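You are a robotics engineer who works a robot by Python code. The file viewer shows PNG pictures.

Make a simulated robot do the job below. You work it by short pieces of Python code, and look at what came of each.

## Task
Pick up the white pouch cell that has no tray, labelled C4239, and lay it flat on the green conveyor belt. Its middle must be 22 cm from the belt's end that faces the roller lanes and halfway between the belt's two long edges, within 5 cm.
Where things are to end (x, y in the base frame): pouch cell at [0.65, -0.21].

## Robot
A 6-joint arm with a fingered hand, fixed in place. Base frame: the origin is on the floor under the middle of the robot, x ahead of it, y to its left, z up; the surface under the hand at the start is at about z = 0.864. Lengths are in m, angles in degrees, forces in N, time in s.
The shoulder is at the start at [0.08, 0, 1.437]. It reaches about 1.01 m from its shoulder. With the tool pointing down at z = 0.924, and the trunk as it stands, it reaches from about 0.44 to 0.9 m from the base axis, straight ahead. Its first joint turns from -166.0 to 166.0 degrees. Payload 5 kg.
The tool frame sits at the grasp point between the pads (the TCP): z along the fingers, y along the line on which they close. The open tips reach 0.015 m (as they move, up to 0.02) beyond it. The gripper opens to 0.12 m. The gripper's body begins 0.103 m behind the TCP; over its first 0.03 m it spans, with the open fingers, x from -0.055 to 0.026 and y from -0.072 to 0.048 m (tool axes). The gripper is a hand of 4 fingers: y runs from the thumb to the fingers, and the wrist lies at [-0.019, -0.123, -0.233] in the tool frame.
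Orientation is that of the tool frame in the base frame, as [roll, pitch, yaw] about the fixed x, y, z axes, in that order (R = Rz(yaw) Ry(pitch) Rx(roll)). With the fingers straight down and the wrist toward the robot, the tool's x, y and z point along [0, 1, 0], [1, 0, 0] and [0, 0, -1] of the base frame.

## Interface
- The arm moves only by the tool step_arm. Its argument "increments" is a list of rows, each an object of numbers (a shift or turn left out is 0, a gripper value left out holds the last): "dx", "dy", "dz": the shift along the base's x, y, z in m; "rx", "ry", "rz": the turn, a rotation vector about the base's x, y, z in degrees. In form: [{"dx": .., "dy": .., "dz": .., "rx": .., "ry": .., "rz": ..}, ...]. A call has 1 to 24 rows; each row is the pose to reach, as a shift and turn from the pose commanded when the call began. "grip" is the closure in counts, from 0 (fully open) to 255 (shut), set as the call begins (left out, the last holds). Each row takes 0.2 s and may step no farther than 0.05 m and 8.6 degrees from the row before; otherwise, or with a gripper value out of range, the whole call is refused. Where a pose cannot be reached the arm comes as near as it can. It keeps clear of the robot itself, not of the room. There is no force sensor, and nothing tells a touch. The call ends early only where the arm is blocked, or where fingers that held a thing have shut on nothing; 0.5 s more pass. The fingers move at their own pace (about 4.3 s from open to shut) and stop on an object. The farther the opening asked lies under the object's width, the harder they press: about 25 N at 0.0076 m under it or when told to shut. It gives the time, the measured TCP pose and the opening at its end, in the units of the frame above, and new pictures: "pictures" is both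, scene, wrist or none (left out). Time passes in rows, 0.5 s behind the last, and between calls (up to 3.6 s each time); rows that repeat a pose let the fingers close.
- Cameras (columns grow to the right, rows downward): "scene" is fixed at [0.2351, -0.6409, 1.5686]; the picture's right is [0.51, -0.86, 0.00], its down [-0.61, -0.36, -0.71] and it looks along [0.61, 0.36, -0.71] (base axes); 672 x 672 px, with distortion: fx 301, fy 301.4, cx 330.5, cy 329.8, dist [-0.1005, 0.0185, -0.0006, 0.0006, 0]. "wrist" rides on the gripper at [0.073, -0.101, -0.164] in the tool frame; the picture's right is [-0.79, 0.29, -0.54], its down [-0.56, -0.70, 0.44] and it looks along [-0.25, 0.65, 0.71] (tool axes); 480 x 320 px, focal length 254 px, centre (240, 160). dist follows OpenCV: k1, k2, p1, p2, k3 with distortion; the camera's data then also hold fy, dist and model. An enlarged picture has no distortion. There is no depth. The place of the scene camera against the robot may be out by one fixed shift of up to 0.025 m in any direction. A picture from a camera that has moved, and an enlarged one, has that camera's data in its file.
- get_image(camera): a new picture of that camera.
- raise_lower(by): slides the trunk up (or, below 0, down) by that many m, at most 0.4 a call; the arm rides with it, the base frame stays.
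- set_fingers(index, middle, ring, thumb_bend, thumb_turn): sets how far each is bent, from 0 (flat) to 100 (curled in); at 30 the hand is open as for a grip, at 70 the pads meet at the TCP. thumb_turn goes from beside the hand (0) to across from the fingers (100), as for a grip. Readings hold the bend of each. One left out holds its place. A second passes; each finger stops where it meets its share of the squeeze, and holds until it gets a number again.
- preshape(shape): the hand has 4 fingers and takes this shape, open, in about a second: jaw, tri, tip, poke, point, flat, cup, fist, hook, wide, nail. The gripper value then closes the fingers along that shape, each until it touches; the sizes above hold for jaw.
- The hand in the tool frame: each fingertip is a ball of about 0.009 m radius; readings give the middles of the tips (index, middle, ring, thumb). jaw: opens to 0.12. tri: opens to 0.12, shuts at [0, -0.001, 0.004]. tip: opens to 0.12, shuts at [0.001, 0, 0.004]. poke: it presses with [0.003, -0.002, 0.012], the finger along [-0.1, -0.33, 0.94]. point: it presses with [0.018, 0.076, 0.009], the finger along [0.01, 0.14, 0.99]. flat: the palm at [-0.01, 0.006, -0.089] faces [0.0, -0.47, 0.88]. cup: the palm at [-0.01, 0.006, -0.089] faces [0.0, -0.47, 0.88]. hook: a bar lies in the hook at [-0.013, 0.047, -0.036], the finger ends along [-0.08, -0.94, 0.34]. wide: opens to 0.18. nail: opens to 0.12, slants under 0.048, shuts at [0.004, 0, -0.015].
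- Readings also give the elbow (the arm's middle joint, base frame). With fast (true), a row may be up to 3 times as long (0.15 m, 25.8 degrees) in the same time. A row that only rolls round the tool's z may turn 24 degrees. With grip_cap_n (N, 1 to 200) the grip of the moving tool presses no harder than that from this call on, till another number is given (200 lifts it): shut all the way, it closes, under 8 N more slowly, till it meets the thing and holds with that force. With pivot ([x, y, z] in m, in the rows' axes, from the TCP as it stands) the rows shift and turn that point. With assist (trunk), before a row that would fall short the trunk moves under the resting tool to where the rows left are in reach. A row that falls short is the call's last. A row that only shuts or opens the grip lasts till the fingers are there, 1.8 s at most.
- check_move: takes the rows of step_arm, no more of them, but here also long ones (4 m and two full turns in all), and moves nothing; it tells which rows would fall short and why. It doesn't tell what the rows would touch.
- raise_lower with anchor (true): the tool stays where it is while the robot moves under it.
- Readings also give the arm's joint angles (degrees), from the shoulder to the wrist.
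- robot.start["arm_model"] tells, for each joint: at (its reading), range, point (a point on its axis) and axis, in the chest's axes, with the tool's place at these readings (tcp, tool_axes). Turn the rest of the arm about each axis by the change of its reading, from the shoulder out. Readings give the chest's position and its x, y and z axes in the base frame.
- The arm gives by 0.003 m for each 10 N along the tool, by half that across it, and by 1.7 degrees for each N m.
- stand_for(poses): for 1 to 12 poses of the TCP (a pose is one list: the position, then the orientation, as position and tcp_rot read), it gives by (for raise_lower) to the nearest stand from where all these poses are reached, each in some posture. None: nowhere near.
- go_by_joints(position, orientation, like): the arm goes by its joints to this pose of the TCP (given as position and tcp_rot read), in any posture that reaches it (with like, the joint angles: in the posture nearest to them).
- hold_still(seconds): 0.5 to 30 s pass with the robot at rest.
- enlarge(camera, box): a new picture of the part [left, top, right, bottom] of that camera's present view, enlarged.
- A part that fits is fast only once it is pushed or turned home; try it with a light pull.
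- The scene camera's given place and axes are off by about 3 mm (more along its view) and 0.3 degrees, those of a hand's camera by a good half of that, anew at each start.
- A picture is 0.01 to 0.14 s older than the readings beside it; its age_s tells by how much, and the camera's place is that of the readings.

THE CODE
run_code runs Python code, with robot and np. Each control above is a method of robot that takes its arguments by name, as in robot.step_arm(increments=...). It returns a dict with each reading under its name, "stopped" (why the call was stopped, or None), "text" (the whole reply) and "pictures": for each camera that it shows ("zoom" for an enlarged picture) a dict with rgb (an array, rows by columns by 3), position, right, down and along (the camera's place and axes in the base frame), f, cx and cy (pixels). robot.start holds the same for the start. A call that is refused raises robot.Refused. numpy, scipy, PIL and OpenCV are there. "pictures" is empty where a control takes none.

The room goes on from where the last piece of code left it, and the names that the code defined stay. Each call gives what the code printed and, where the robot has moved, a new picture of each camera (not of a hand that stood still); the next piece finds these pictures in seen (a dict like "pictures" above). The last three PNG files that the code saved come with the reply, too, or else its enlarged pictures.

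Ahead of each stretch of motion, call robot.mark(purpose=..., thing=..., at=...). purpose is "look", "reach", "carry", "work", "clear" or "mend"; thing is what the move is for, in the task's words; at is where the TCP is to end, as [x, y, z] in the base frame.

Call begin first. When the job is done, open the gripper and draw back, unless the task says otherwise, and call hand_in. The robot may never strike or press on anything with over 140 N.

Request:
begin()

```text
The code runs in /workdir/runs/start0.
time_s: 0.0
position: [0.6128, 0.3684, 1.1454]
tcp_rot: [-179.9, -0.2, 89.9]
gripper_width: 0.1195
shape: jaw
bend: [30.0, 30.0, 30.0, 30.0, 97.0]
fingertips: [[0.0085, 0.0683, 0.0043], [-0.0137, 0.069, 0.0049], [-0.0364, 0.0692, 0.0004], [0.0001, -0.0688, 0.002]]
joint angles: [-40.4, 39.4, 0.0, 100.2, -24.2, -108.2, 26.3]
elbow: [0.301, 0.188, 1.1441]
trunk travel left (down, up): [-0.716, 0.124]
chest position: [0.0001, -0.0001, 1.4376]
chest axes: [[1.0, -0.0002, -0.0001], [0.0002, 1.0, -0.0001], [0.0001, 0.0001, 1.0]]
at 0 s; pictures: scene, wrist
```

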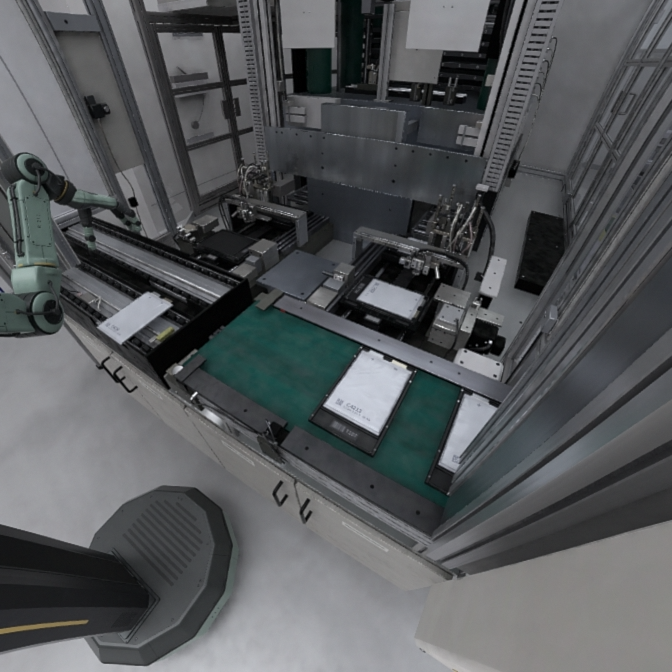

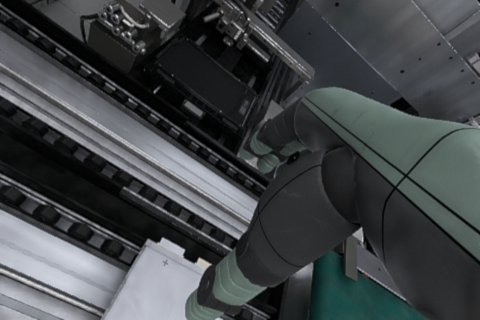

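```python
print({k:v for k,v in robot.start.items() if k not in('pictures',)})
for c,p in robot.start['pictures'].items():
    print(c,{k:v for k,v in p.items() if k!='rgb'})
z1=robot.enlarge(camera='scene',box=[80,265,200,385])
z2=robot.enlarge(camera='scene',box=[30,190,290,450])
z3=robot.enlarge(camera='scene',box=[160,270,400,510])
print({k:v for k,v in z1['pictures']['zoom'].items() if k!='rgb'}, z1['pictures']['zoom']['rgb'].shape)
```

```text
{'stopped': None, 'text': 'time_s: 0.0\nposition: [0.6128, 0.3684, 1.1454]\ntcp_rot: [-179.9, -0.2, 89.9]\ngripper_width: 0.1195\nshape: jaw\nbend: [30.0, 30.0, 30.0, 30.0, 97.0]\nfingertips: [[0.0085, 0.0683, 0.0043], [-0.0137, 0.069, 0.0049], [-0.0364, 0.0692, 0.0004], [0.0001, -0.0688, 0.002]]\njoint angles: [-40.4, 39.4, 0.0, 100.2, -24.2, -108.2, 26.3]\nelbow: [0.301, 0.188, 1.1441]\ntrunk travel left (down, up): [-0.716, 0.124]\nchest position: [0.0001, -0.0001, 1.4376]\nchest axes: [[1.0, -0.0002, -0.0001], [0.0002, 1.0, -0.0001], [0.0001, 0.0001, 1.0]]', 'time_s': 0.0, 'position': [0.6128, 0.3684, 1.1454], 'tcp_rot': [-179.9, -0.2, 89.9], 'gripper_width': 0.1195, 'shape': 'jaw', 'bend': [30.0, 30.0, 30.0, 30.0, 97.0], 'fingertips': [[0.0085, 0.0683, 0.0043], [-0.0137, 0.069, 0.0049], [-0.0364, 0.0692, 0.0004], [0.0001, -0.0688, 0.002]], 'joint angles': [-40.4, 39.4, 0.0, 100.2, -24.2, -108.2, 26.3], 'elbow': [0.301, 0.188, 1.1441], 'trunk travel left (down, up)': [-0.716, 0.124], 'chest position': [0.0001, -0.0001, 1.4376], 'chest axes': [[1.0, -0.0002, -0.0001], [0.0002, 1.0, -0.0001], [0.0001, 0.0001, 1.0]], 'arm_model': {'at': [-40.37, 39.4, 0.0, 100.22, -24.16, -108.18, 26.29], 'range': [[-164.0, 164.0], [-66.0, 124.0], [0.0, 0.0], [2.0, 147.0], [-164.0, 164.0], [-115.0, 115.0], [-172.0, 172.0]], 'point': [[0.0799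, -0.0002, 0.1051], [0.0799, -0.0002, 0.0001], [0.1389, 0.05, -0.0943], [0.2996, 0.1866, -0.2899], [0.3757, 0.2513, -0.2321], [0.4898, 0.3483, -0.056], [0.5318, 0.3483, -0.112]], 'axis': [[0.0001, 0.0001, -1.0], [0.6477, -0.7619, 0.0], [0.0, 0.0, 0.0], [0.6477, -0.7619, 0.0], [0.4935, 0.4195, 0.7619], [0.3534, -0.8971, 0.2651], [0.6011, 0.0007, -0.7992]], 'slides': [False, False, False, False, False, False, False], 'tcp': [0.6125, 0.3679, -0.2891], 'tool_axes': [[0.0007, 1.0, 0.0014], [1.0, -0.0007, -0.0009], [-0.0009, 0.0014, -1.0]]}}
scene {'position': array([ 0.2351, -0.6409,  1.5686]), 'right': array([ 0.5147, -0.8574,  0.    ]), 'down': array([-0.6054, -0.3634, -0.7081]), 'along': array([ 0.6071,  0.3644, -0.7061]), 'f': 301.0, 'cx': 330.5, 'cy': 329.8, 'fy': 301.4, 'dist': array([-0.1005,  0.0185, -0.0006,  0.0006,  0.    ]), 'model': 'radial', 'age_s': 0.077}
wrist {'position': array([0.5107, 0.4411, 1.3134]), 'right': array([ 0.2875, -0.7902,  0.5414]), 'down': array([-0.7003, -0.559 , -0.4441]), 'along': array([ 0.6534, -0.2515, -0.714 ]), 'f': 254.0, 'cx': 240.0, 'cy': 160.0, 'age_s': 0.047}
{'position': array([ 0.2351, -0.6409,  1.5686]), 'right': array([ 0.5147, -0.8574,  0.    ]), 'down': array([-0.6054, -0.3634, -0.7081]), 'along': array([ 0.6071,  0.3644, -0.7061]), 'f': 1471.0, 'cx': 1322.5, 'cy': 360.2, 'age_s': 0.077} (672, 672, 3)
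at 0 s; pictures: 002_zoom.png, 003_zoom.png, 004_zoom.png
```

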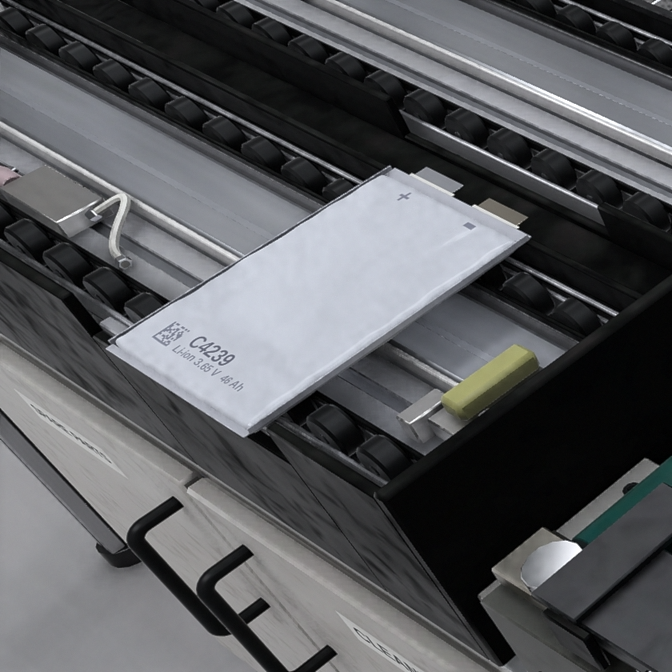

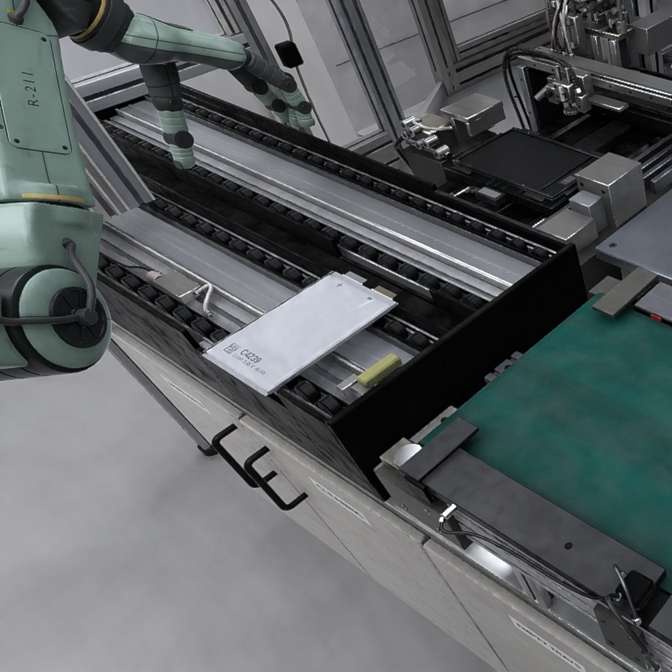

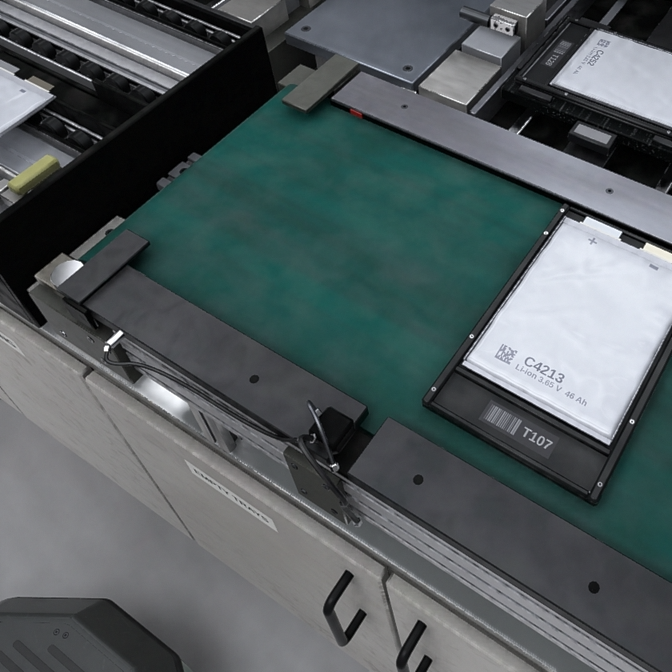

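```python
import cv2
from PIL import Image
w1=robot.enlarge(camera='wrist',box=[90,220,240,320])
print({k:v for k,v in w1['pictures']['zoom'].items() if k!='rgb'}, w1['pictures']['zoom']['rgb'].shape)
z4=robot.enlarge(camera='scene',box=[130,280,185,335])
z5=robot.enlarge(camera='scene',box=[88,305,143,360])
for z in (z4,z5): print({k:v for k,v in z['pictures']['zoom'].items() if k!='rgb'}, z['pictures']['zoom']['rgb'].shape)
```

```text
{'position': array([0.5107, 0.4411, 1.3134]), 'right': array([ 0.2875, -0.7902,  0.5414]), 'down': array([-0.7003, -0.559 , -0.4441]), 'along': array([ 0.6534, -0.2515, -0.714 ]), 'f': 812.9, 'cx': 480.0, 'cy': -192.0, 'age_s': 0.047} (320, 480, 3)
{'position': array([ 0.2351, -0.6409,  1.5686]), 'right': array([ 0.5147, -0.8574,  0.    ]), 'down': array([-0.6054, -0.3634, -0.7081]), 'along': array([ 0.6071,  0.3644, -0.7061]), 'f': 3289.3, 'cx': 2302.1, 'cy': 590.5, 'age_s': 0.077} (672, 672, 3)
{'position': array([ 0.2351, -0.6409,  1.5686]), 'right': array([ 0.5147, -0.8574,  0.    ]), 'down': array([-0.6054, -0.3634, -0.7081]), 'along': array([ 0.6071,  0.3644, -0.7061]), 'f': 3129.8, 'cx': 2703.7, 'cy': 304.3, 'age_s': 0.077} (672, 672, 3)
at 0 s; pictures: 005_zoom.png, 006_zoom.png, 007_zoom.png
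```

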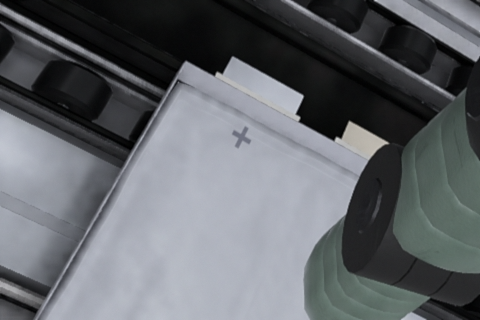

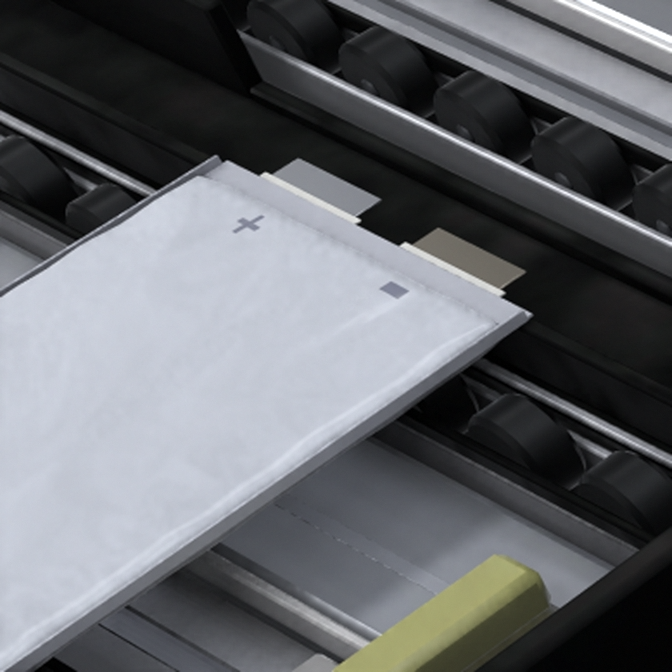

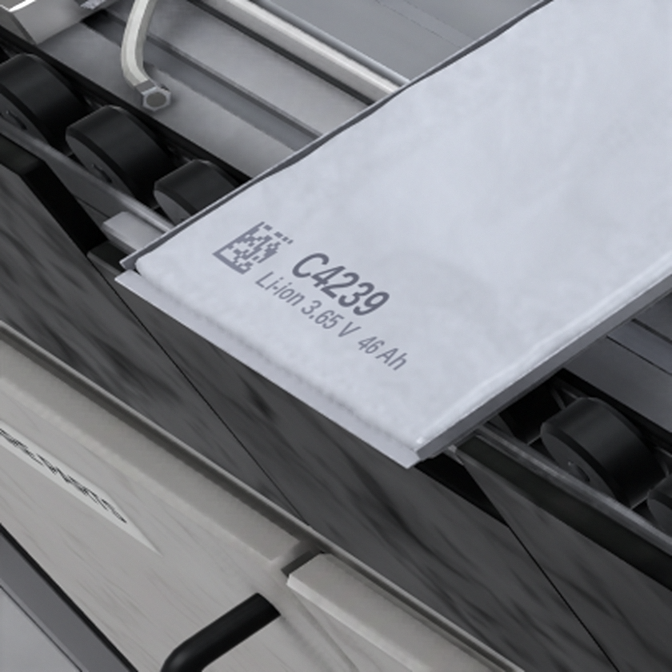

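```python
def ray(p,u,v):
    if 'dist' in p:
        K=np.array([[p['f'],0,p['cx']],[0,p.get('fy',p['f']),p['cy']],[0,0,1]])
        x,y=cv2.undistortPointsIter(np.array([[[u,v]]],float),K,np.array(p['dist']),None,None,(3,100,1e-9))[0,0]
    else:
        x,y=(u-p['cx'])/p['f'],(v-p['cy'])/p['f']
    d=x*np.array(p['right'])+y*np.array(p['down'])+np.array(p['along'])
    return np.array(p['position']),d/np.linalg.norm(d)
def tri(*rs):
    A=np.zeros((3,3));b=np.zeros(3)
    for o,d in rs:
        M=np.eye(3)-np.outer(d,d);A+=M;b+=M@o
    X=np.linalg.solve(A,b)
    return X,[round(float(np.linalg.norm((np.eye(3)-np.outer(d,d))@(X-o))),4) for o,d in rs]
def onz(p,u,v,z):
    o,d=ray(p,u,v);return o+d*(z-o[2])/d[2]
def proj(p,X):
    X=np.array(X)-p['position'];c=np.array([X@p['right'],X@p['down'],X@p['along']])
    if 'dist' in p:
        K=np.array([[p['f'],0,p['cx']],[0,p.get('fy',p['f']),p['cy']],[0,0,1]])
        return cv2.projectPoints(c[None],np.zeros(3),np.zeros(3),K,np.array(p['dist']))[0][0,0]
    return np.array([p['cx']+p['f']*c[0]/c[2],p['cy']+p['f']*c[1]/c[2]])
np.set_printoptions(precision=4,suppress=True)
Z=lambda z:z['pictures']['zoom']
W1,Z1,Z2,Z3,Z4,Z5=map(Z,(w1,z1,z2,z3,z4,z5))
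for n,a,b in [('plus',(241.5,137.5),(247,225)),('tabL1',(233,56),(299,158)),('tabL2',(303,95),(382,199)),('tabR1',(349,121),(438,228)),('corner',(186,62),(219,157)),('body',(178,81),(197,177))]:
    print(n,*tri(ray(W1,*a),ray(Z4,*b)))
for z in (0.88,0.89,0.9):
    print(z)
    for n,p,uv in [('far L',Z4,(219,157)),('far R',Z4,(532,315)),('near L',Z5,(116,279)),('near R',Z5,(409,468)),('bodyfarL',Z4,(197,177)),('bodyfarR',Z4,(497,324)),('bodynearL',Z5,(137,264)),('bodynearR',Z5,(418,446))]:
        print(n,onz(p,*uv,z))
```

```text
plus [0.613  0.3483 0.91  ] [0.0068, 0.0068]
tabL1 [0.6451 0.3695 0.9073] [0.0064, 0.0064]
tabL2 [0.6456 0.3287 0.9064] [0.0063, 0.0063]
tabR1 [0.6454 0.3006 0.9062] [0.0063, 0.0063]
corner [0.6308 0.3884 0.9098] [0.0069, 0.0069]
body [0.6217 0.3871 0.9084] [0.0073, 0.0073]
0.88
far L [0.6407 0.4326 0.88  ]
far R [0.6405 0.2707 0.88  ]
near L [0.4184 0.4172 0.88  ]
near R [0.4186 0.2616 0.88  ]
bodyfarL [0.6299 0.429  0.88  ]
bodyfarR [0.6318 0.2766 0.88  ]
bodynearL [0.4256 0.4184 0.88  ]
bodynearR [0.4252 0.2678 0.88  ]
0.89
far L [0.6348 0.417  0.89  ]
far R [0.6347 0.2574 0.89  ]
near L [0.4157 0.4019 0.89  ]
near R [0.416  0.2485 0.89  ]
bodyfarL [0.6242 0.4135 0.89  ]
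bodyfarR [0.626  0.2633 0.89  ]
bodynearL [0.4228 0.403  0.89  ]
bodynearR [0.4225 0.2546 0.89  ]
0.9
far L [0.6289 0.4014 0.9   ]
far R [0.6288 0.2442 0.9   ]
near L [0.4131 0.3865 0.9   ]
near R [0.4133 0.2354 0.9   ]
bodyfarL [0.6184 0.3979 0.9   ]
bodyfarR [0.6202 0.2499 0.9   ]
bodynearL [0.42   0.3877 0.9   ]
bodynearR [0.4197 0.2414 0.9   ]
at 0 s; pictures: none, as the robot has not moved
```

```python
from scipy.spatial.transform import Rotation as Rot
def pose(r): return np.array(r['position']),Rot.from_euler('xyz',r['tcp_rot'],degrees=True).as_matrix()
def tips(r):
    p,R=pose(r);return np.array([p+R@np.array(t) for t in r['fingertips']])
def draw(p,pts,name,col=(255,0,0),r=3,scale=1):
    im=np.ascontiguousarray(p['rgb']).copy()
    if scale!=1: im=cv2.resize(im,None,fx=scale,fy=scale,interpolation=cv2.INTER_CUBIC)
    for X in pts:
        u,v=(proj(p,X)+0.5)*scale-0.5
        cv2.circle(im,(int(round(u)),int(round(v))),r,col,1)
    Image.fromarray(im).save(name)
T=tips(robot.start);print(T)
z6=robot.enlarge(camera='scene',box=[70,190,150,270]);Z6=Z(z6)
print([proj(Z6,t) for t in T], Z6['f'])
draw(Z6,T,'a.png')
draw(robot.start['pictures']['wrist'],T,'b.png',scale=2)
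```

```text
[[0.6811 0.3768 1.141 ]
 [0.6818 0.3546 1.1403]
 [0.6819 0.3319 1.1448]
 [0.544  0.3686 1.1435]]
[array([557.666, 338.744]), array([589.1659, 350.8833]), array([615.7119, 353.2088]), array([263.162 , 464.5402])] 2039.7
at 0 s; pictures: a.png, b.png
```

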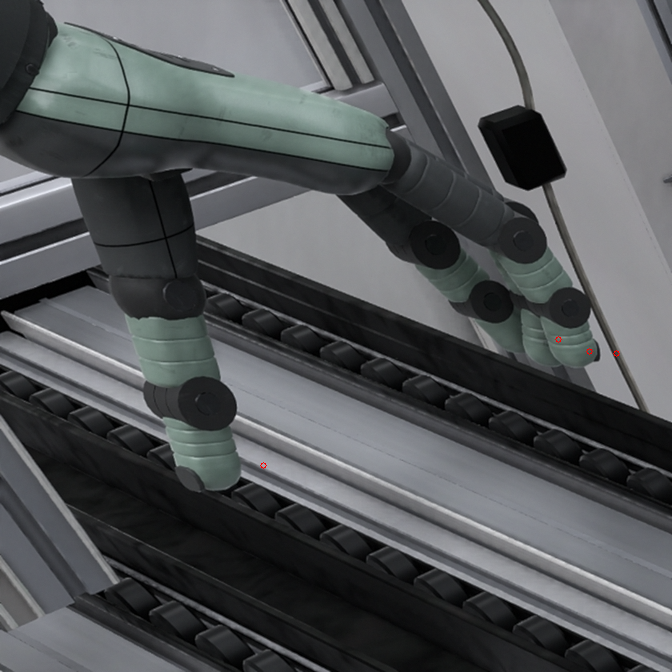

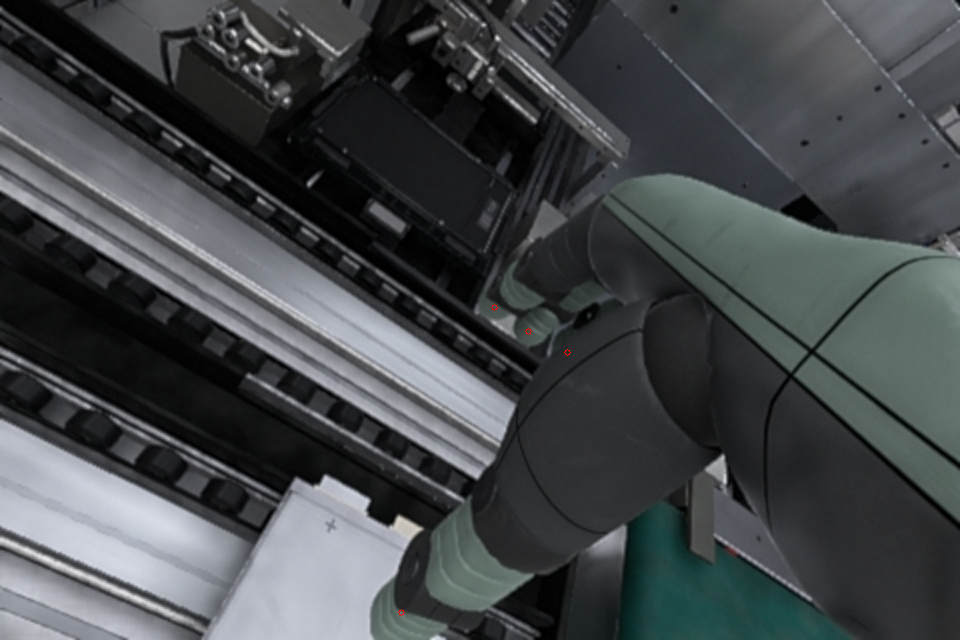

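```python
w2=robot.enlarge(camera='wrist',box=[280,210,445,320]);W2=Z(w2)
z7=robot.enlarge(camera='scene',box=[230,270,300,340]);Z7=Z(z7)
w3=robot.enlarge(camera='wrist',box=[70,0,310,160]);W3=Z(w3)
z8=robot.enlarge(camera='scene',box=[165,180,285,300]);Z8=Z(z8)
up=lambda p,s:cv2.resize(p['rgb'],None,fx=s,fy=s,interpolation=cv2.INTER_CUBIC)
gam=lambda im,g=0.6:(255*(im/255.)**g).astype(np.uint8)
Image.fromarray(gam(np.vstack([up(W2,2),up(W3,2)]))).save('a.png')
Image.fromarray(gam(Z7['rgb'])).save('b.png');Image.fromarray(gam(Z8['rgb'])).save('c.png')
```

```text
at 0 s; pictures: a.png, b.png, c.png
```

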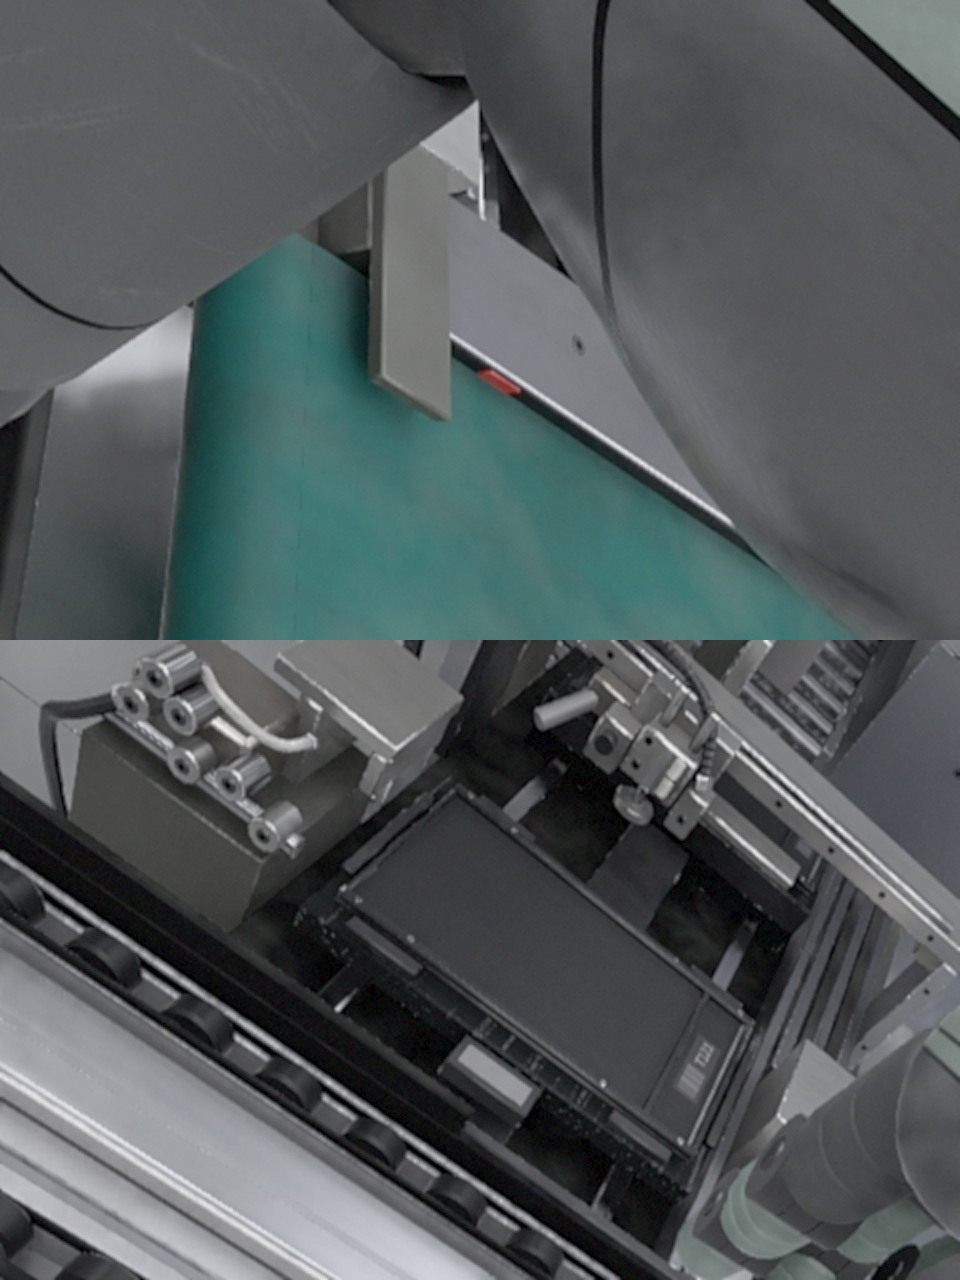

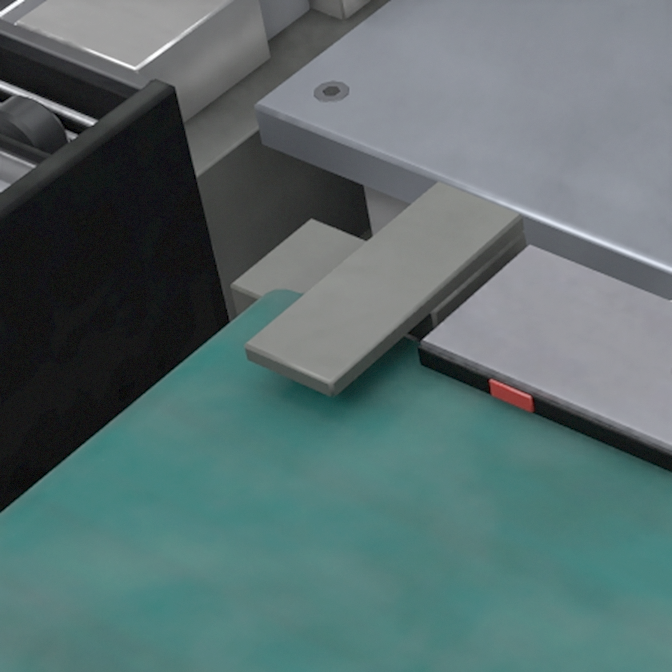

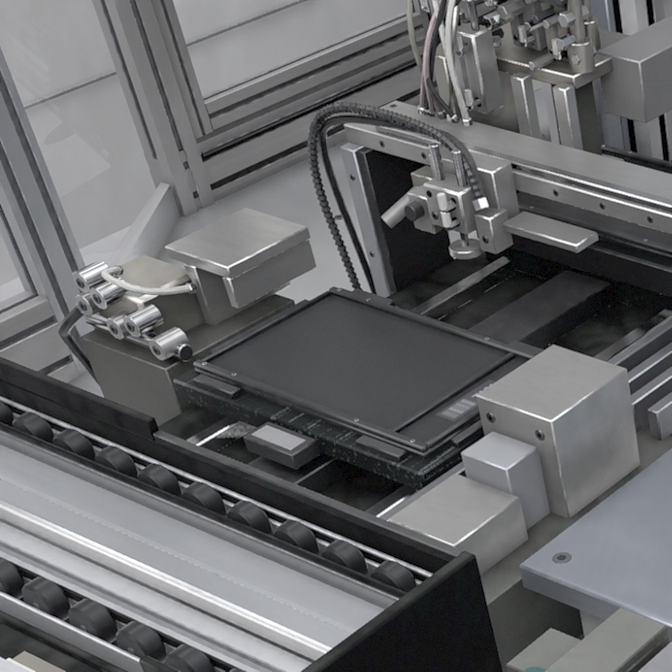

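```python
from scipy.optimize import least_squares
h=lambda u,v,off=0:((u+.5)/2-.5,(v-off+.5)/2-.5)
M=[('plus',W1,(241.5,137.5),Z4,(247,225)),('tabL1',W1,(233,56),Z4,(299,158)),('tabL2',W1,(303,95),Z4,(382,199)),('tabR1',W1,(349,121),Z4,(438,228)),('corner',W1,(186,62),Z4,(219,157)),
('red',W2,h(499,382),Z7,(511,395)),('fingerA',W2,h(381,376),Z7,(246,346)),('fingerB',W2,h(451,418),Z7,(331,382)),
('scr1',W3,h(603,1083,640),Z8,(356,420)),('scr2',W3,h(411,939,640),Z8,(234,374)),('scr3',W3,h(680,1141,640),Z8,(412,441)),('blk',W3,h(394,750,640),Z8,(227,267)),('pad',W3,h(495,1075,640),Z8,(279,437))]
FT=[(T[3],(214,468)),(T[2],(574,346)),(T[1],(546,345))]
def fix(p,s,rv):
    q=dict(p);R=Rot.from_rotvec(rv).as_matrix()
    q['position']=np.array(p['position'])+s
    for k in('right','down','along'):q[k]=R@np.array(p[k])
    return q
def res(x):
    r=[]
    for n,a,ua,b,ub in M:
        (o1,d1),(o2,d2)=ray(fix(a,x[6:9],x[9:12]),*ua),ray(fix(b,x[:3],x[3:6]),*ub)
        c=np.cross(d1,d2);r.append((o1-o2)@c/np.linalg.norm(c)/0.001)
    for X,uv in FT: r+=list((proj(fix(Z6,x[:3],x[3:6]),X)-uv)/4)
    r+=list(x[:3]/0.015)+list(x[3:6]/np.radians(.2))+list(x[6:9]/0.0015)+list(x[9:12]/np.radians(.15))
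    return r
s=least_squares(res,np.zeros(12));x=s.x;print(x,np.round(s.fun,1));print(np.sqrt(np.diag(np.linalg.inv(s.jac.T@s.jac))))
S=lambda p:fix(p,x[:3],x[3:6]);Wf=lambda p:fix(p,x[6:9],x[9:12])
for n,a,ua,b,ub in M: print(n,*tri(ray(Wf(a),*ua),ray(S(b),*ub)))
for z in (0.905,0.91):
    print(z)
    for n,p,uv in [('far L',Z4,(219,157)),('far R',Z4,(532,315)),('near L',Z5,(116,279)),('near R',Z5,(409,468)),('bodyfarL',Z4,(197,177)),('bodyfarR',Z4,(497,324)),('bodynearL',Z5,(137,264)),('bodynearR',Z5,(418,446))]:
        print(n,onz(S(p),*uv,z))
```

```text
[ 0.0157  0.0001 -0.0055 -0.002   0.0009 -0.0006 -0.0006  0.0001 -0.
  0.0012  0.0005 -0.0006] [ 0.  -0.  -0.2 -0.   0.5 -0.1 -0.4  0.4  0.5 -0.   0.5 -0.6 -0.3 -0.5
 -1.2 -0.   1.   0.3  0.6  1.   0.  -0.4 -0.6  0.3 -0.2 -0.4  0.1 -0.
  0.5  0.2 -0.2]
[0.0039 0.0072 0.0045 0.0029 0.0028 0.0027 0.0012 0.0015 0.0014 0.0024
 0.0021 0.0023]
plus [0.6213 0.3454 0.9018] [0.0, 0.0]
tabL1 [0.654  0.3672 0.8983] [0.0, 0.0]
tabL2 [0.6542 0.3254 0.8981] [0.0001, 0.0001]
tabR1 [0.6538 0.2968 0.8983] [0.0, 0.0]
corner [0.6397 0.3865 0.9008] [0.0002, 0.0002]
red [ 0.8099 -0.1231  0.9045] [0.0, 0.0]
fingerA [ 0.7726 -0.0367  0.9161] [0.0002, 0.0002]
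fingerB [ 0.7727 -0.0755  0.9172] [0.0002, 0.0002]
scr1 [1.0349 0.3849 0.8551] [0.0002, 0.0002]
scr2 [1.0352 0.5358 0.8553] [0.0, 0.0]
scr3 [1.0345 0.3193 0.8552] [0.0002, 0.0002]
blk [1.114  0.6107 0.9049] [0.0003, 0.0003]
pad [0.9974 0.4453 0.8386] [0.0002, 0.0002]
0.905
far L [0.6369 0.3799 0.905 ]
far R [0.6369 0.2261 0.905 ]
near L [0.4253 0.3657 0.905 ]
near R [0.4255 0.2179 0.905 ]
bodyfarL [0.6267 0.3765 0.905 ]
bodyfarR [0.6285 0.2317 0.905 ]
bodynearL [0.4322 0.3668 0.905 ]
bodynearR [0.4318 0.2237 0.905 ]
0.91
far L [0.634  0.3721 0.91  ]
far R [0.634  0.2195 0.91  ]
near L [0.424  0.3581 0.91  ]
near R [0.4242 0.2114 0.91  ]
bodyfarL [0.6238 0.3688 0.91  ]
bodyfarR [0.6257 0.2251 0.91  ]
bodynearL [0.4308 0.3592 0.91  ]
bodynearR [0.4304 0.2172 0.91  ]
at 0 s; pictures: none, as the robot has not moved
```

```python
def ortho(p,z,xr,yr,res=0.0005,grid=0.05):
    xs=np.arange(xr[1],xr[0],-res);ys=np.arange(yr[1],yr[0],-res)
    X,Y=np.meshgrid(xs,ys,indexing='ij');P=np.stack([X,Y,np.full_like(X,z)],-1)-p['position']
    a,b,c=P@p['right'],P@p['down'],P@p['along']
    u=(p['cx']+p['f']*a/c).astype(np.float32);v=(p['cy']+p['f']*b/c).astype(np.float32)
    im=cv2.remap(gam(p['rgb'],0.7),u,v,cv2.INTER_CUBIC)
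    for g in np.arange(np.ceil(xr[0]/grid)*grid,xr[1],grid):
        r=int(round((xr[1]-g)/res));cv2.line(im,(0,r),(im.shape[1],r),(255,255,0),1);cv2.putText(im,'%.2f'%g,(2,r-2),0,0.45,(255,0,0),1)
    for g in np.arange(np.ceil(yr[0]/grid)*grid,yr[1],grid):
        r=int(round((yr[1]-g)/res));cv2.line(im,(r,0),(r,im.shape[0]),(255,255,0),1);cv2.putText(im,'%.2f'%g,(r+2,12),0,0.45,(255,0,0),1)
    return im
Image.fromarray(ortho(S(Z1),0.90,(0.36,0.72),(0.05,0.5))).save('a.png')
Image.fromarray(ortho(Wf(robot.start['pictures']['wrist']),0.90,(0.36,0.72),(0.2,0.65))).save('b.png')
Image.fromarray(ortho(S(Z3),0.90,(0.38,0.92),(-0.55,0.1),res=0.0007)).save('c.png')
for uv in [(186,62),(110,192),(37,318)]: print(onz(Wf(W1),*uv,0.90))
```

```text
[0.6402 0.3863 0.9   ]
[0.5776 0.3866 0.9   ]
[0.5283 0.3866 0.9   ]
at 0 s; pictures: a.png, b.png, c.png
```

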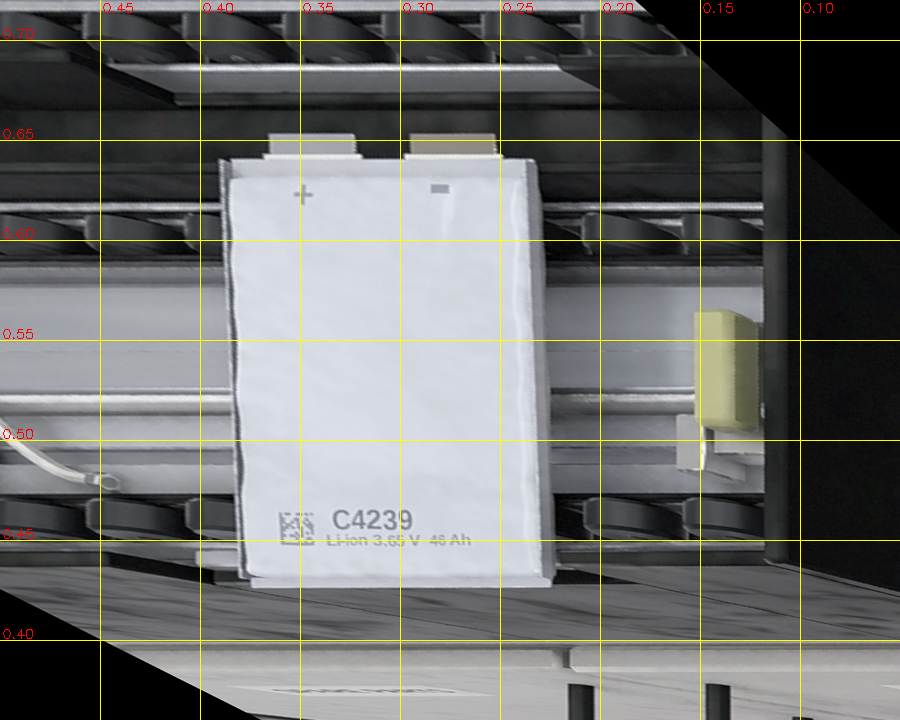

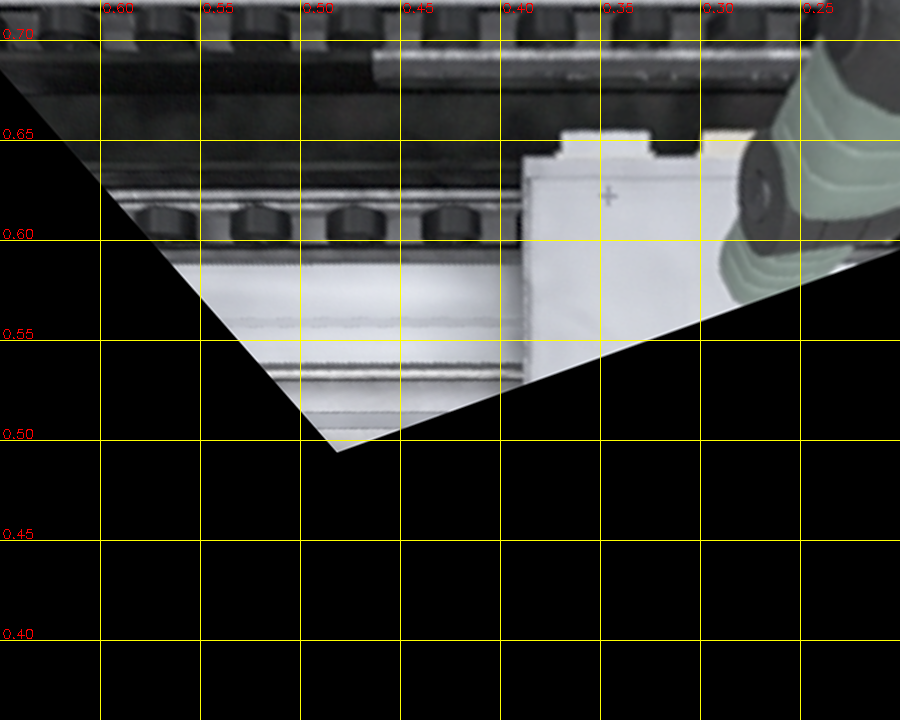

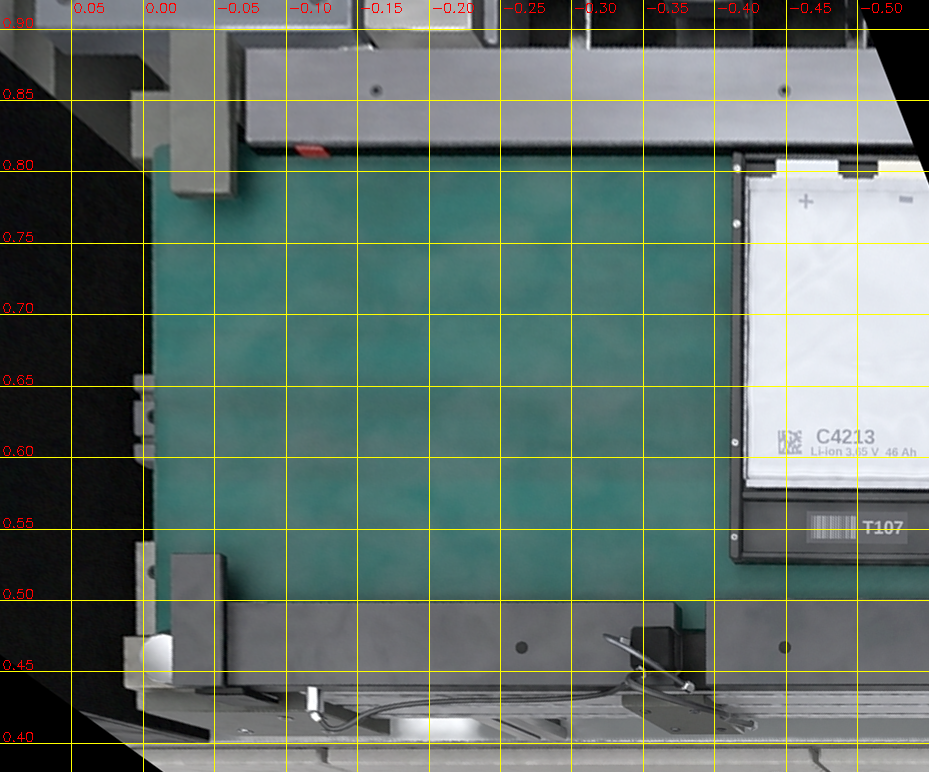

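```python
am=robot.start['arm_model'];chest=np.array(robot.start['chest position'])
def fk(q):
    R=np.eye(3);t=np.zeros(3);pts=[]
    for i in range(7):
        a=np.array(am['axis'][i]);p=np.array(am['point'][i]);pts.append(R@p+t+chest)
        if np.linalg.norm(a)<.5: continue
        Ri=Rot.from_rotvec(a/np.linalg.norm(a)*np.radians(q[i]-am['at'][i])).as_matrix()
        t=t+R@(p-Ri@p);R=R@Ri
    return R@np.array(am['tcp'])+t+chest,R@np.array(am['tool_axes']).T,np.array(pts)
def ik(p,R,q0):
    def f(q):
        a,b,_=fk(q);return np.r_[(a-p)*10,Rot.from_matrix(b@R.T).as_rotvec(),q[2]*1e-3]
    s=least_squares(f,q0);return s.x,np.linalg.norm(s.fun)
Rt=lambda yaw:Rot.from_euler('xyz',[180,0,yaw],degrees=True).as_matrix()
p0,R0=pose(robot.start)
for yaw in (0,180):
    q=np.array(am['at']);print('yaw',yaw)
    way=[(p0+(np.array([.533,.311,.98])-p0)*k/4,90+(yaw-90)*k/4) for k in range(1,5)]+[(np.array(p),yaw) for p in ([.533,.311,.89],[.533,.311,1.0],[.59,.05,1.02],[.65,-.21,1.0],[.65,-.21,.90],[.65,-.21,1.08])]
    for p,y in way:
        q,e=ik(p,Rt(y),q);print(p,y,np.round(q),round(e,4),'elbow',fk(q)[2][3],'wr',fk(q)[2][5])
    rows=[dict(dx=p[0]-p0[0],dy=p[1]-p0[1],dz=p[2]-p0[2],rz=y-90) for p,y in way]
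    print(robot.check_move(increments=rows)['text'])
# black end plate of the lanes: top edge
for z in (0.9,0.92,0.94,0.96): print(z,onz(S(Z1),383,490,z),onz(S(Z7),160,82,z), onz(S(Z2),386,500,z-0.12))
Image.fromarray(gam(Z1['rgb'],0.45)).save('a.png');Image.fromarray(gam(up(robot.start['pictures']['wrist'],2.5),0.45)).save('b.png');Image.fromarray(gam(Z2['rgb'],0.45)).save('c.png')
```

```text
yaw 0
[0.5928 0.354  1.104 ] 67.5 [ -44.   37.   -0.   96.  -37. -112.   46.] 0.0 elbow [0.2754 0.1909 1.1335] wr [0.4719 0.3832 1.3371]
[0.5729 0.3397 1.0627] 45.0 [ -46.   36.   -0.   89.  -43. -118.   68.] 0.0 elbow [0.266  0.1956 1.1307] wr [0.4723 0.413  1.2957]
[0.553  0.3254 1.0213] 22.5 [ -47.   37.    0.   80.  -43. -126.   91.] 0.0 elbow [0.2681 0.1988 1.134 ] wr [0.4881 0.4316 1.2543]
[0.533 0.311 0.98 ] 0.0 [ -45.   38.   -0.   71.  -35. -131.  117.] 0.0 elbow [0.2776 0.1976 1.1393] wr [0.5137 0.434  1.2129]
[0.533 0.311 0.89 ] 0 [ -45.   36.   -0.   59.  -29. -120.  126.] 0.0 elbow [0.272  0.192  1.1321] wr [0.5137 0.434  1.1229]
[0.533 0.311 1.   ] 0 [ -45.   38.    0.   73.  -36. -134.  115.] 0.0 elbow [0.2804 0.2004 1.1431] wr [0.5137 0.434  1.2329]
[0.59 0.05 1.02] 0 [ -19.   27.    0.   98.  -46. -128.   81.] 0.0 elbow [0.286  0.0725 1.092 ] wr [0.5707 0.173  1.253 ]
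[ 0.65 -0.21  1.  ] 0 [   9.   30.    0.   88.  -38. -107.   66.] 0.0 elbow [ 0.3168 -0.0376  1.1063] wr [ 0.6307 -0.0871  1.233 ]
[ 0.65 -0.21  0.9 ] 0 [  9.  27.   0.  77. -37. -95.  75.] 0.0 elbow [ 0.2952 -0.0342  1.0916] wr [ 0.6307 -0.087   1.133 ]
[ 0.65 -0.21  1.08] 0 [   9.   36.    0.   93.  -41. -115.   58.] 0.0 elbow [ 0.3455 -0.0421  1.1295] wr [ 0.6307 -0.0871  1.313 ]
would fall short: row 2, 3, 4, 5, 6, 7, 8, 10 (row 2: joint 5 at its end (1 is at the shoulder); short by 0.021 m and 10.0 degrees; the last pose is in reach with the trunk moved by 0.05 m; with assist the robot looks for a place from which the rows are in reach)
fingertips at the last pose, as now bent (base frame): [[0.658, -0.278, 1.078], [0.636, -0.279, 1.077], [0.614, -0.279, 1.082], [0.65, -0.141, 1.08]]
yaw 180
[0.5928 0.354  1.104 ] 112.5 [ -35.   31.    0.  107.   -8. -102.    9.] 0.0 elbow [0.2787 0.1411 1.1094] wr [0.4867 0.2891 1.3371]
[0.5729 0.3397 1.0627] 135.0 [-30.  26.  -0. 108.   9. -98. -11.] 0.0 elbow [0.2638 0.1045 1.0877] wr [0.4997 0.2391 1.2957]
[0.553  0.3254 1.0213] 157.5 [-25.  23.  -0. 104.  24. -98. -33.] 0.0 elbow [0.2575 0.0815 1.0784] wr [0.5239 0.2044 1.2544]
[0.533 0.311 0.98 ] 180.0 [ -22.   23.    0.   97.   35. -102.  -55.] 0.0 elbow [0.2606 0.0717 1.0779] wr [0.5525 0.1881 1.213 ]
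[0.533 0.311 0.89 ] 180 [-22.  19.  -0.  87.  34. -90. -63.] 0.0 elbow [0.2391 0.0631 1.0663] wr [0.5525 0.1881 1.123 ]
[0.533 0.311 1.   ] 180 [ -22.   24.   -0.   99.   35. -104.  -54.] 0.0 elbow [0.2674 0.0744 1.0819] wr [0.5525 0.1881 1.233 ]
[0.59 0.05 1.02] 180 [   8.   29.   -0.   95.   44. -120.  -74.] 0.0 elbow [ 0.3069 -0.0314  1.0989] wr [ 0.6095 -0.0729  1.253 ]
[ 0.65 -0.21  1.  ] 180 [  29.   50.    0.   51.   36. -116. -107.] 0.0 elbow [ 0.3726 -0.1654  1.2045] wr [ 0.6695 -0.333   1.2329]
[ 0.65 -0.21  0.9 ] 180 [  29.   52.    0.   29.   32. -100. -119.] 0.0 elbow [ 0.3813 -0.1704  1.2197] wr [ 0.6695 -0.333   1.1329]
[ 0.65 -0.21  1.08] 180 [  29.   53.    0.   59.   40. -125. -100.] 0.0 elbow [ 0.3824 -0.1709  1.2216] wr [ 0.6695 -0.333   1.3129]
would fall short: row 7, 8, 9, 10 (row 7: joint 5 at its end (1 is at the shoulder); short by 0.108 m and 0.0 degrees; the last pose is in reach with the trunk moved by 0.1 m; with assist the robot looks for a place from which the rows are in reach)
fingertips at the last pose, as now bent (base frame): [[0.642, -0.142, 1.078], [0.664, -0.141, 1.077], [0.686, -0.141, 1.082], [0.65, -0.279, 1.08]]
0.9 [0.4442 0.115  0.9   ] [0.8926 0.1164 0.9   ] [0.4308 0.0609 0.78  ]
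0.92 [0.4383 0.0922 0.92  ] [0.8732 0.0935 0.92  ] [0.4262 0.043  0.8   ]
0.94 [0.4325 0.0694 0.94  ] [0.8539 0.0707 0.94  ] [0.4216 0.0251 0.82  ]
0.96 [0.4267 0.0466 0.96  ] [0.8345 0.0479 0.96  ] [0.417  0.0071 0.84  ]
at 0 s; pictures: scene, wrist, a.png, b.png, c.png
```

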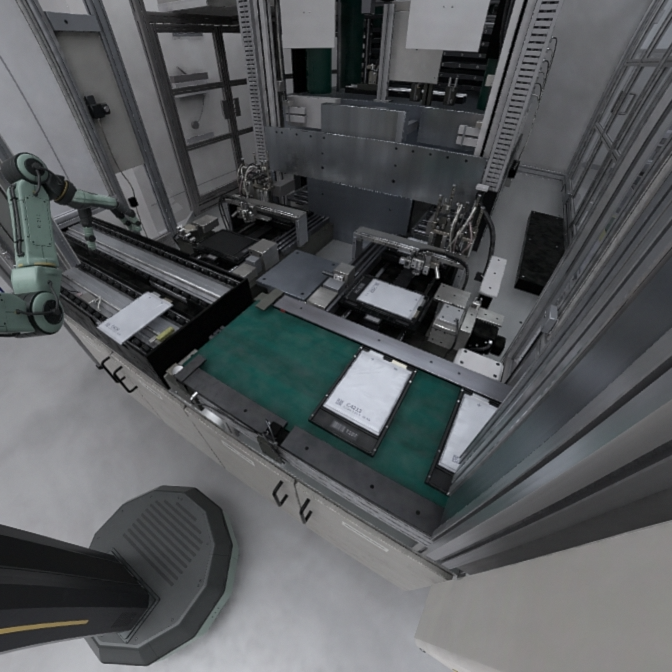

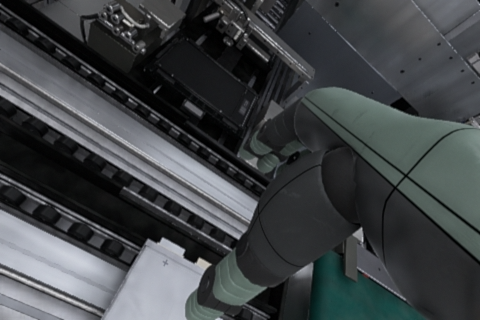

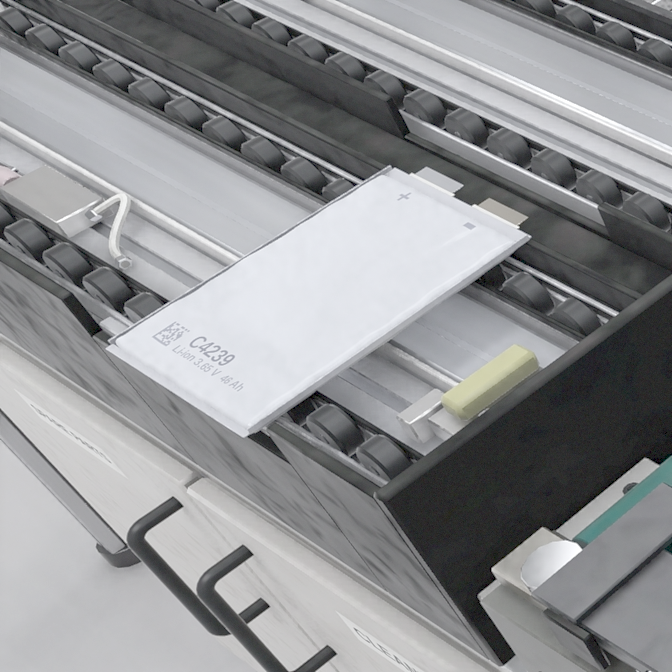

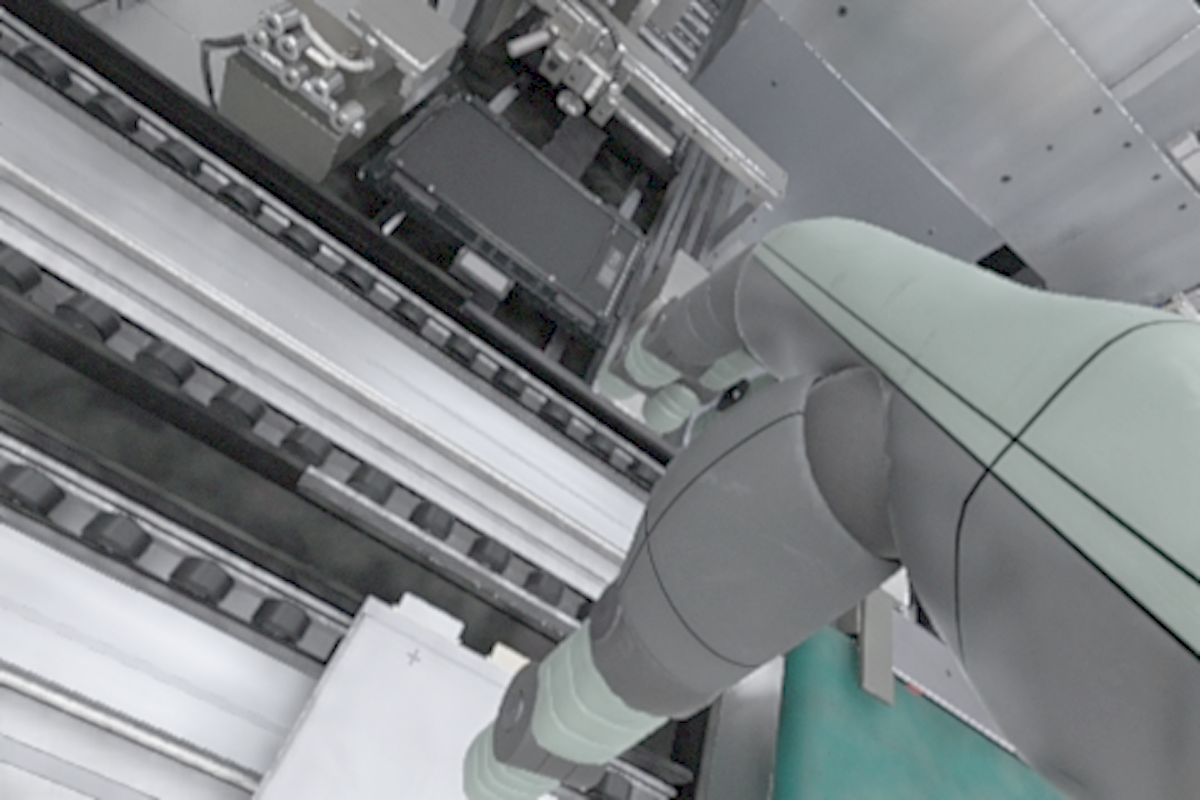

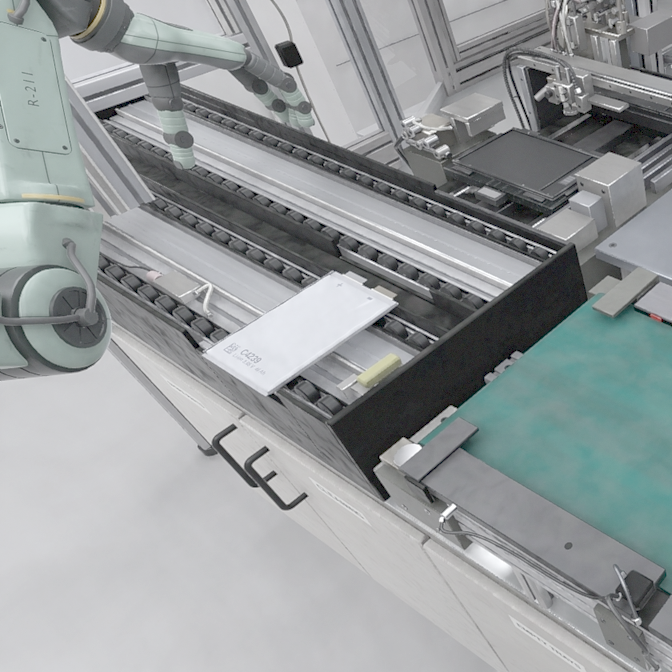

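```python
robot.mark(purpose='reach',thing='white pouch cell C4239',at=[0.533,0.311,0.89])
r=robot.preshape(shape='wide');print(r['text'])
z9=robot.enlarge(camera='scene',box=[70,190,150,270]);Z9=Z(z9)
draw(S(Z9),tips(r),'a.png',r=20)
```

```text
time_s: 0.9
position: [0.6127, 0.3686, 1.1455]
tcp_rot: [180.0, -0.2, 90.0]
gripper_width: 0.1788
shape: wide
bend: [15.0, 16.0, 15.0, 0.0, 100.0]
fingertips: [[0.0073, 0.097, -0.0185], [-0.0136, 0.0975, -0.0175], [-0.0358, 0.0957, -0.0194], [-0.0001, -0.1, -0.0179]]
joint angles: [-40.4, 39.4, 0.0, 100.2, -24.2, -108.2, 26.3]
elbow: [0.301, 0.188, 1.1441]
trunk travel left (down, up): [-0.716, 0.124]
chest position: [0.0001, -0.0001, 1.4376]
chest axes: [[1.0, 0.0001, -0.0001], [-0.0001, 1.0, -0.0001], [0.0001, 0.0001, 1.0]]
at 1 s; pictures: scene, wrist, a.png
```

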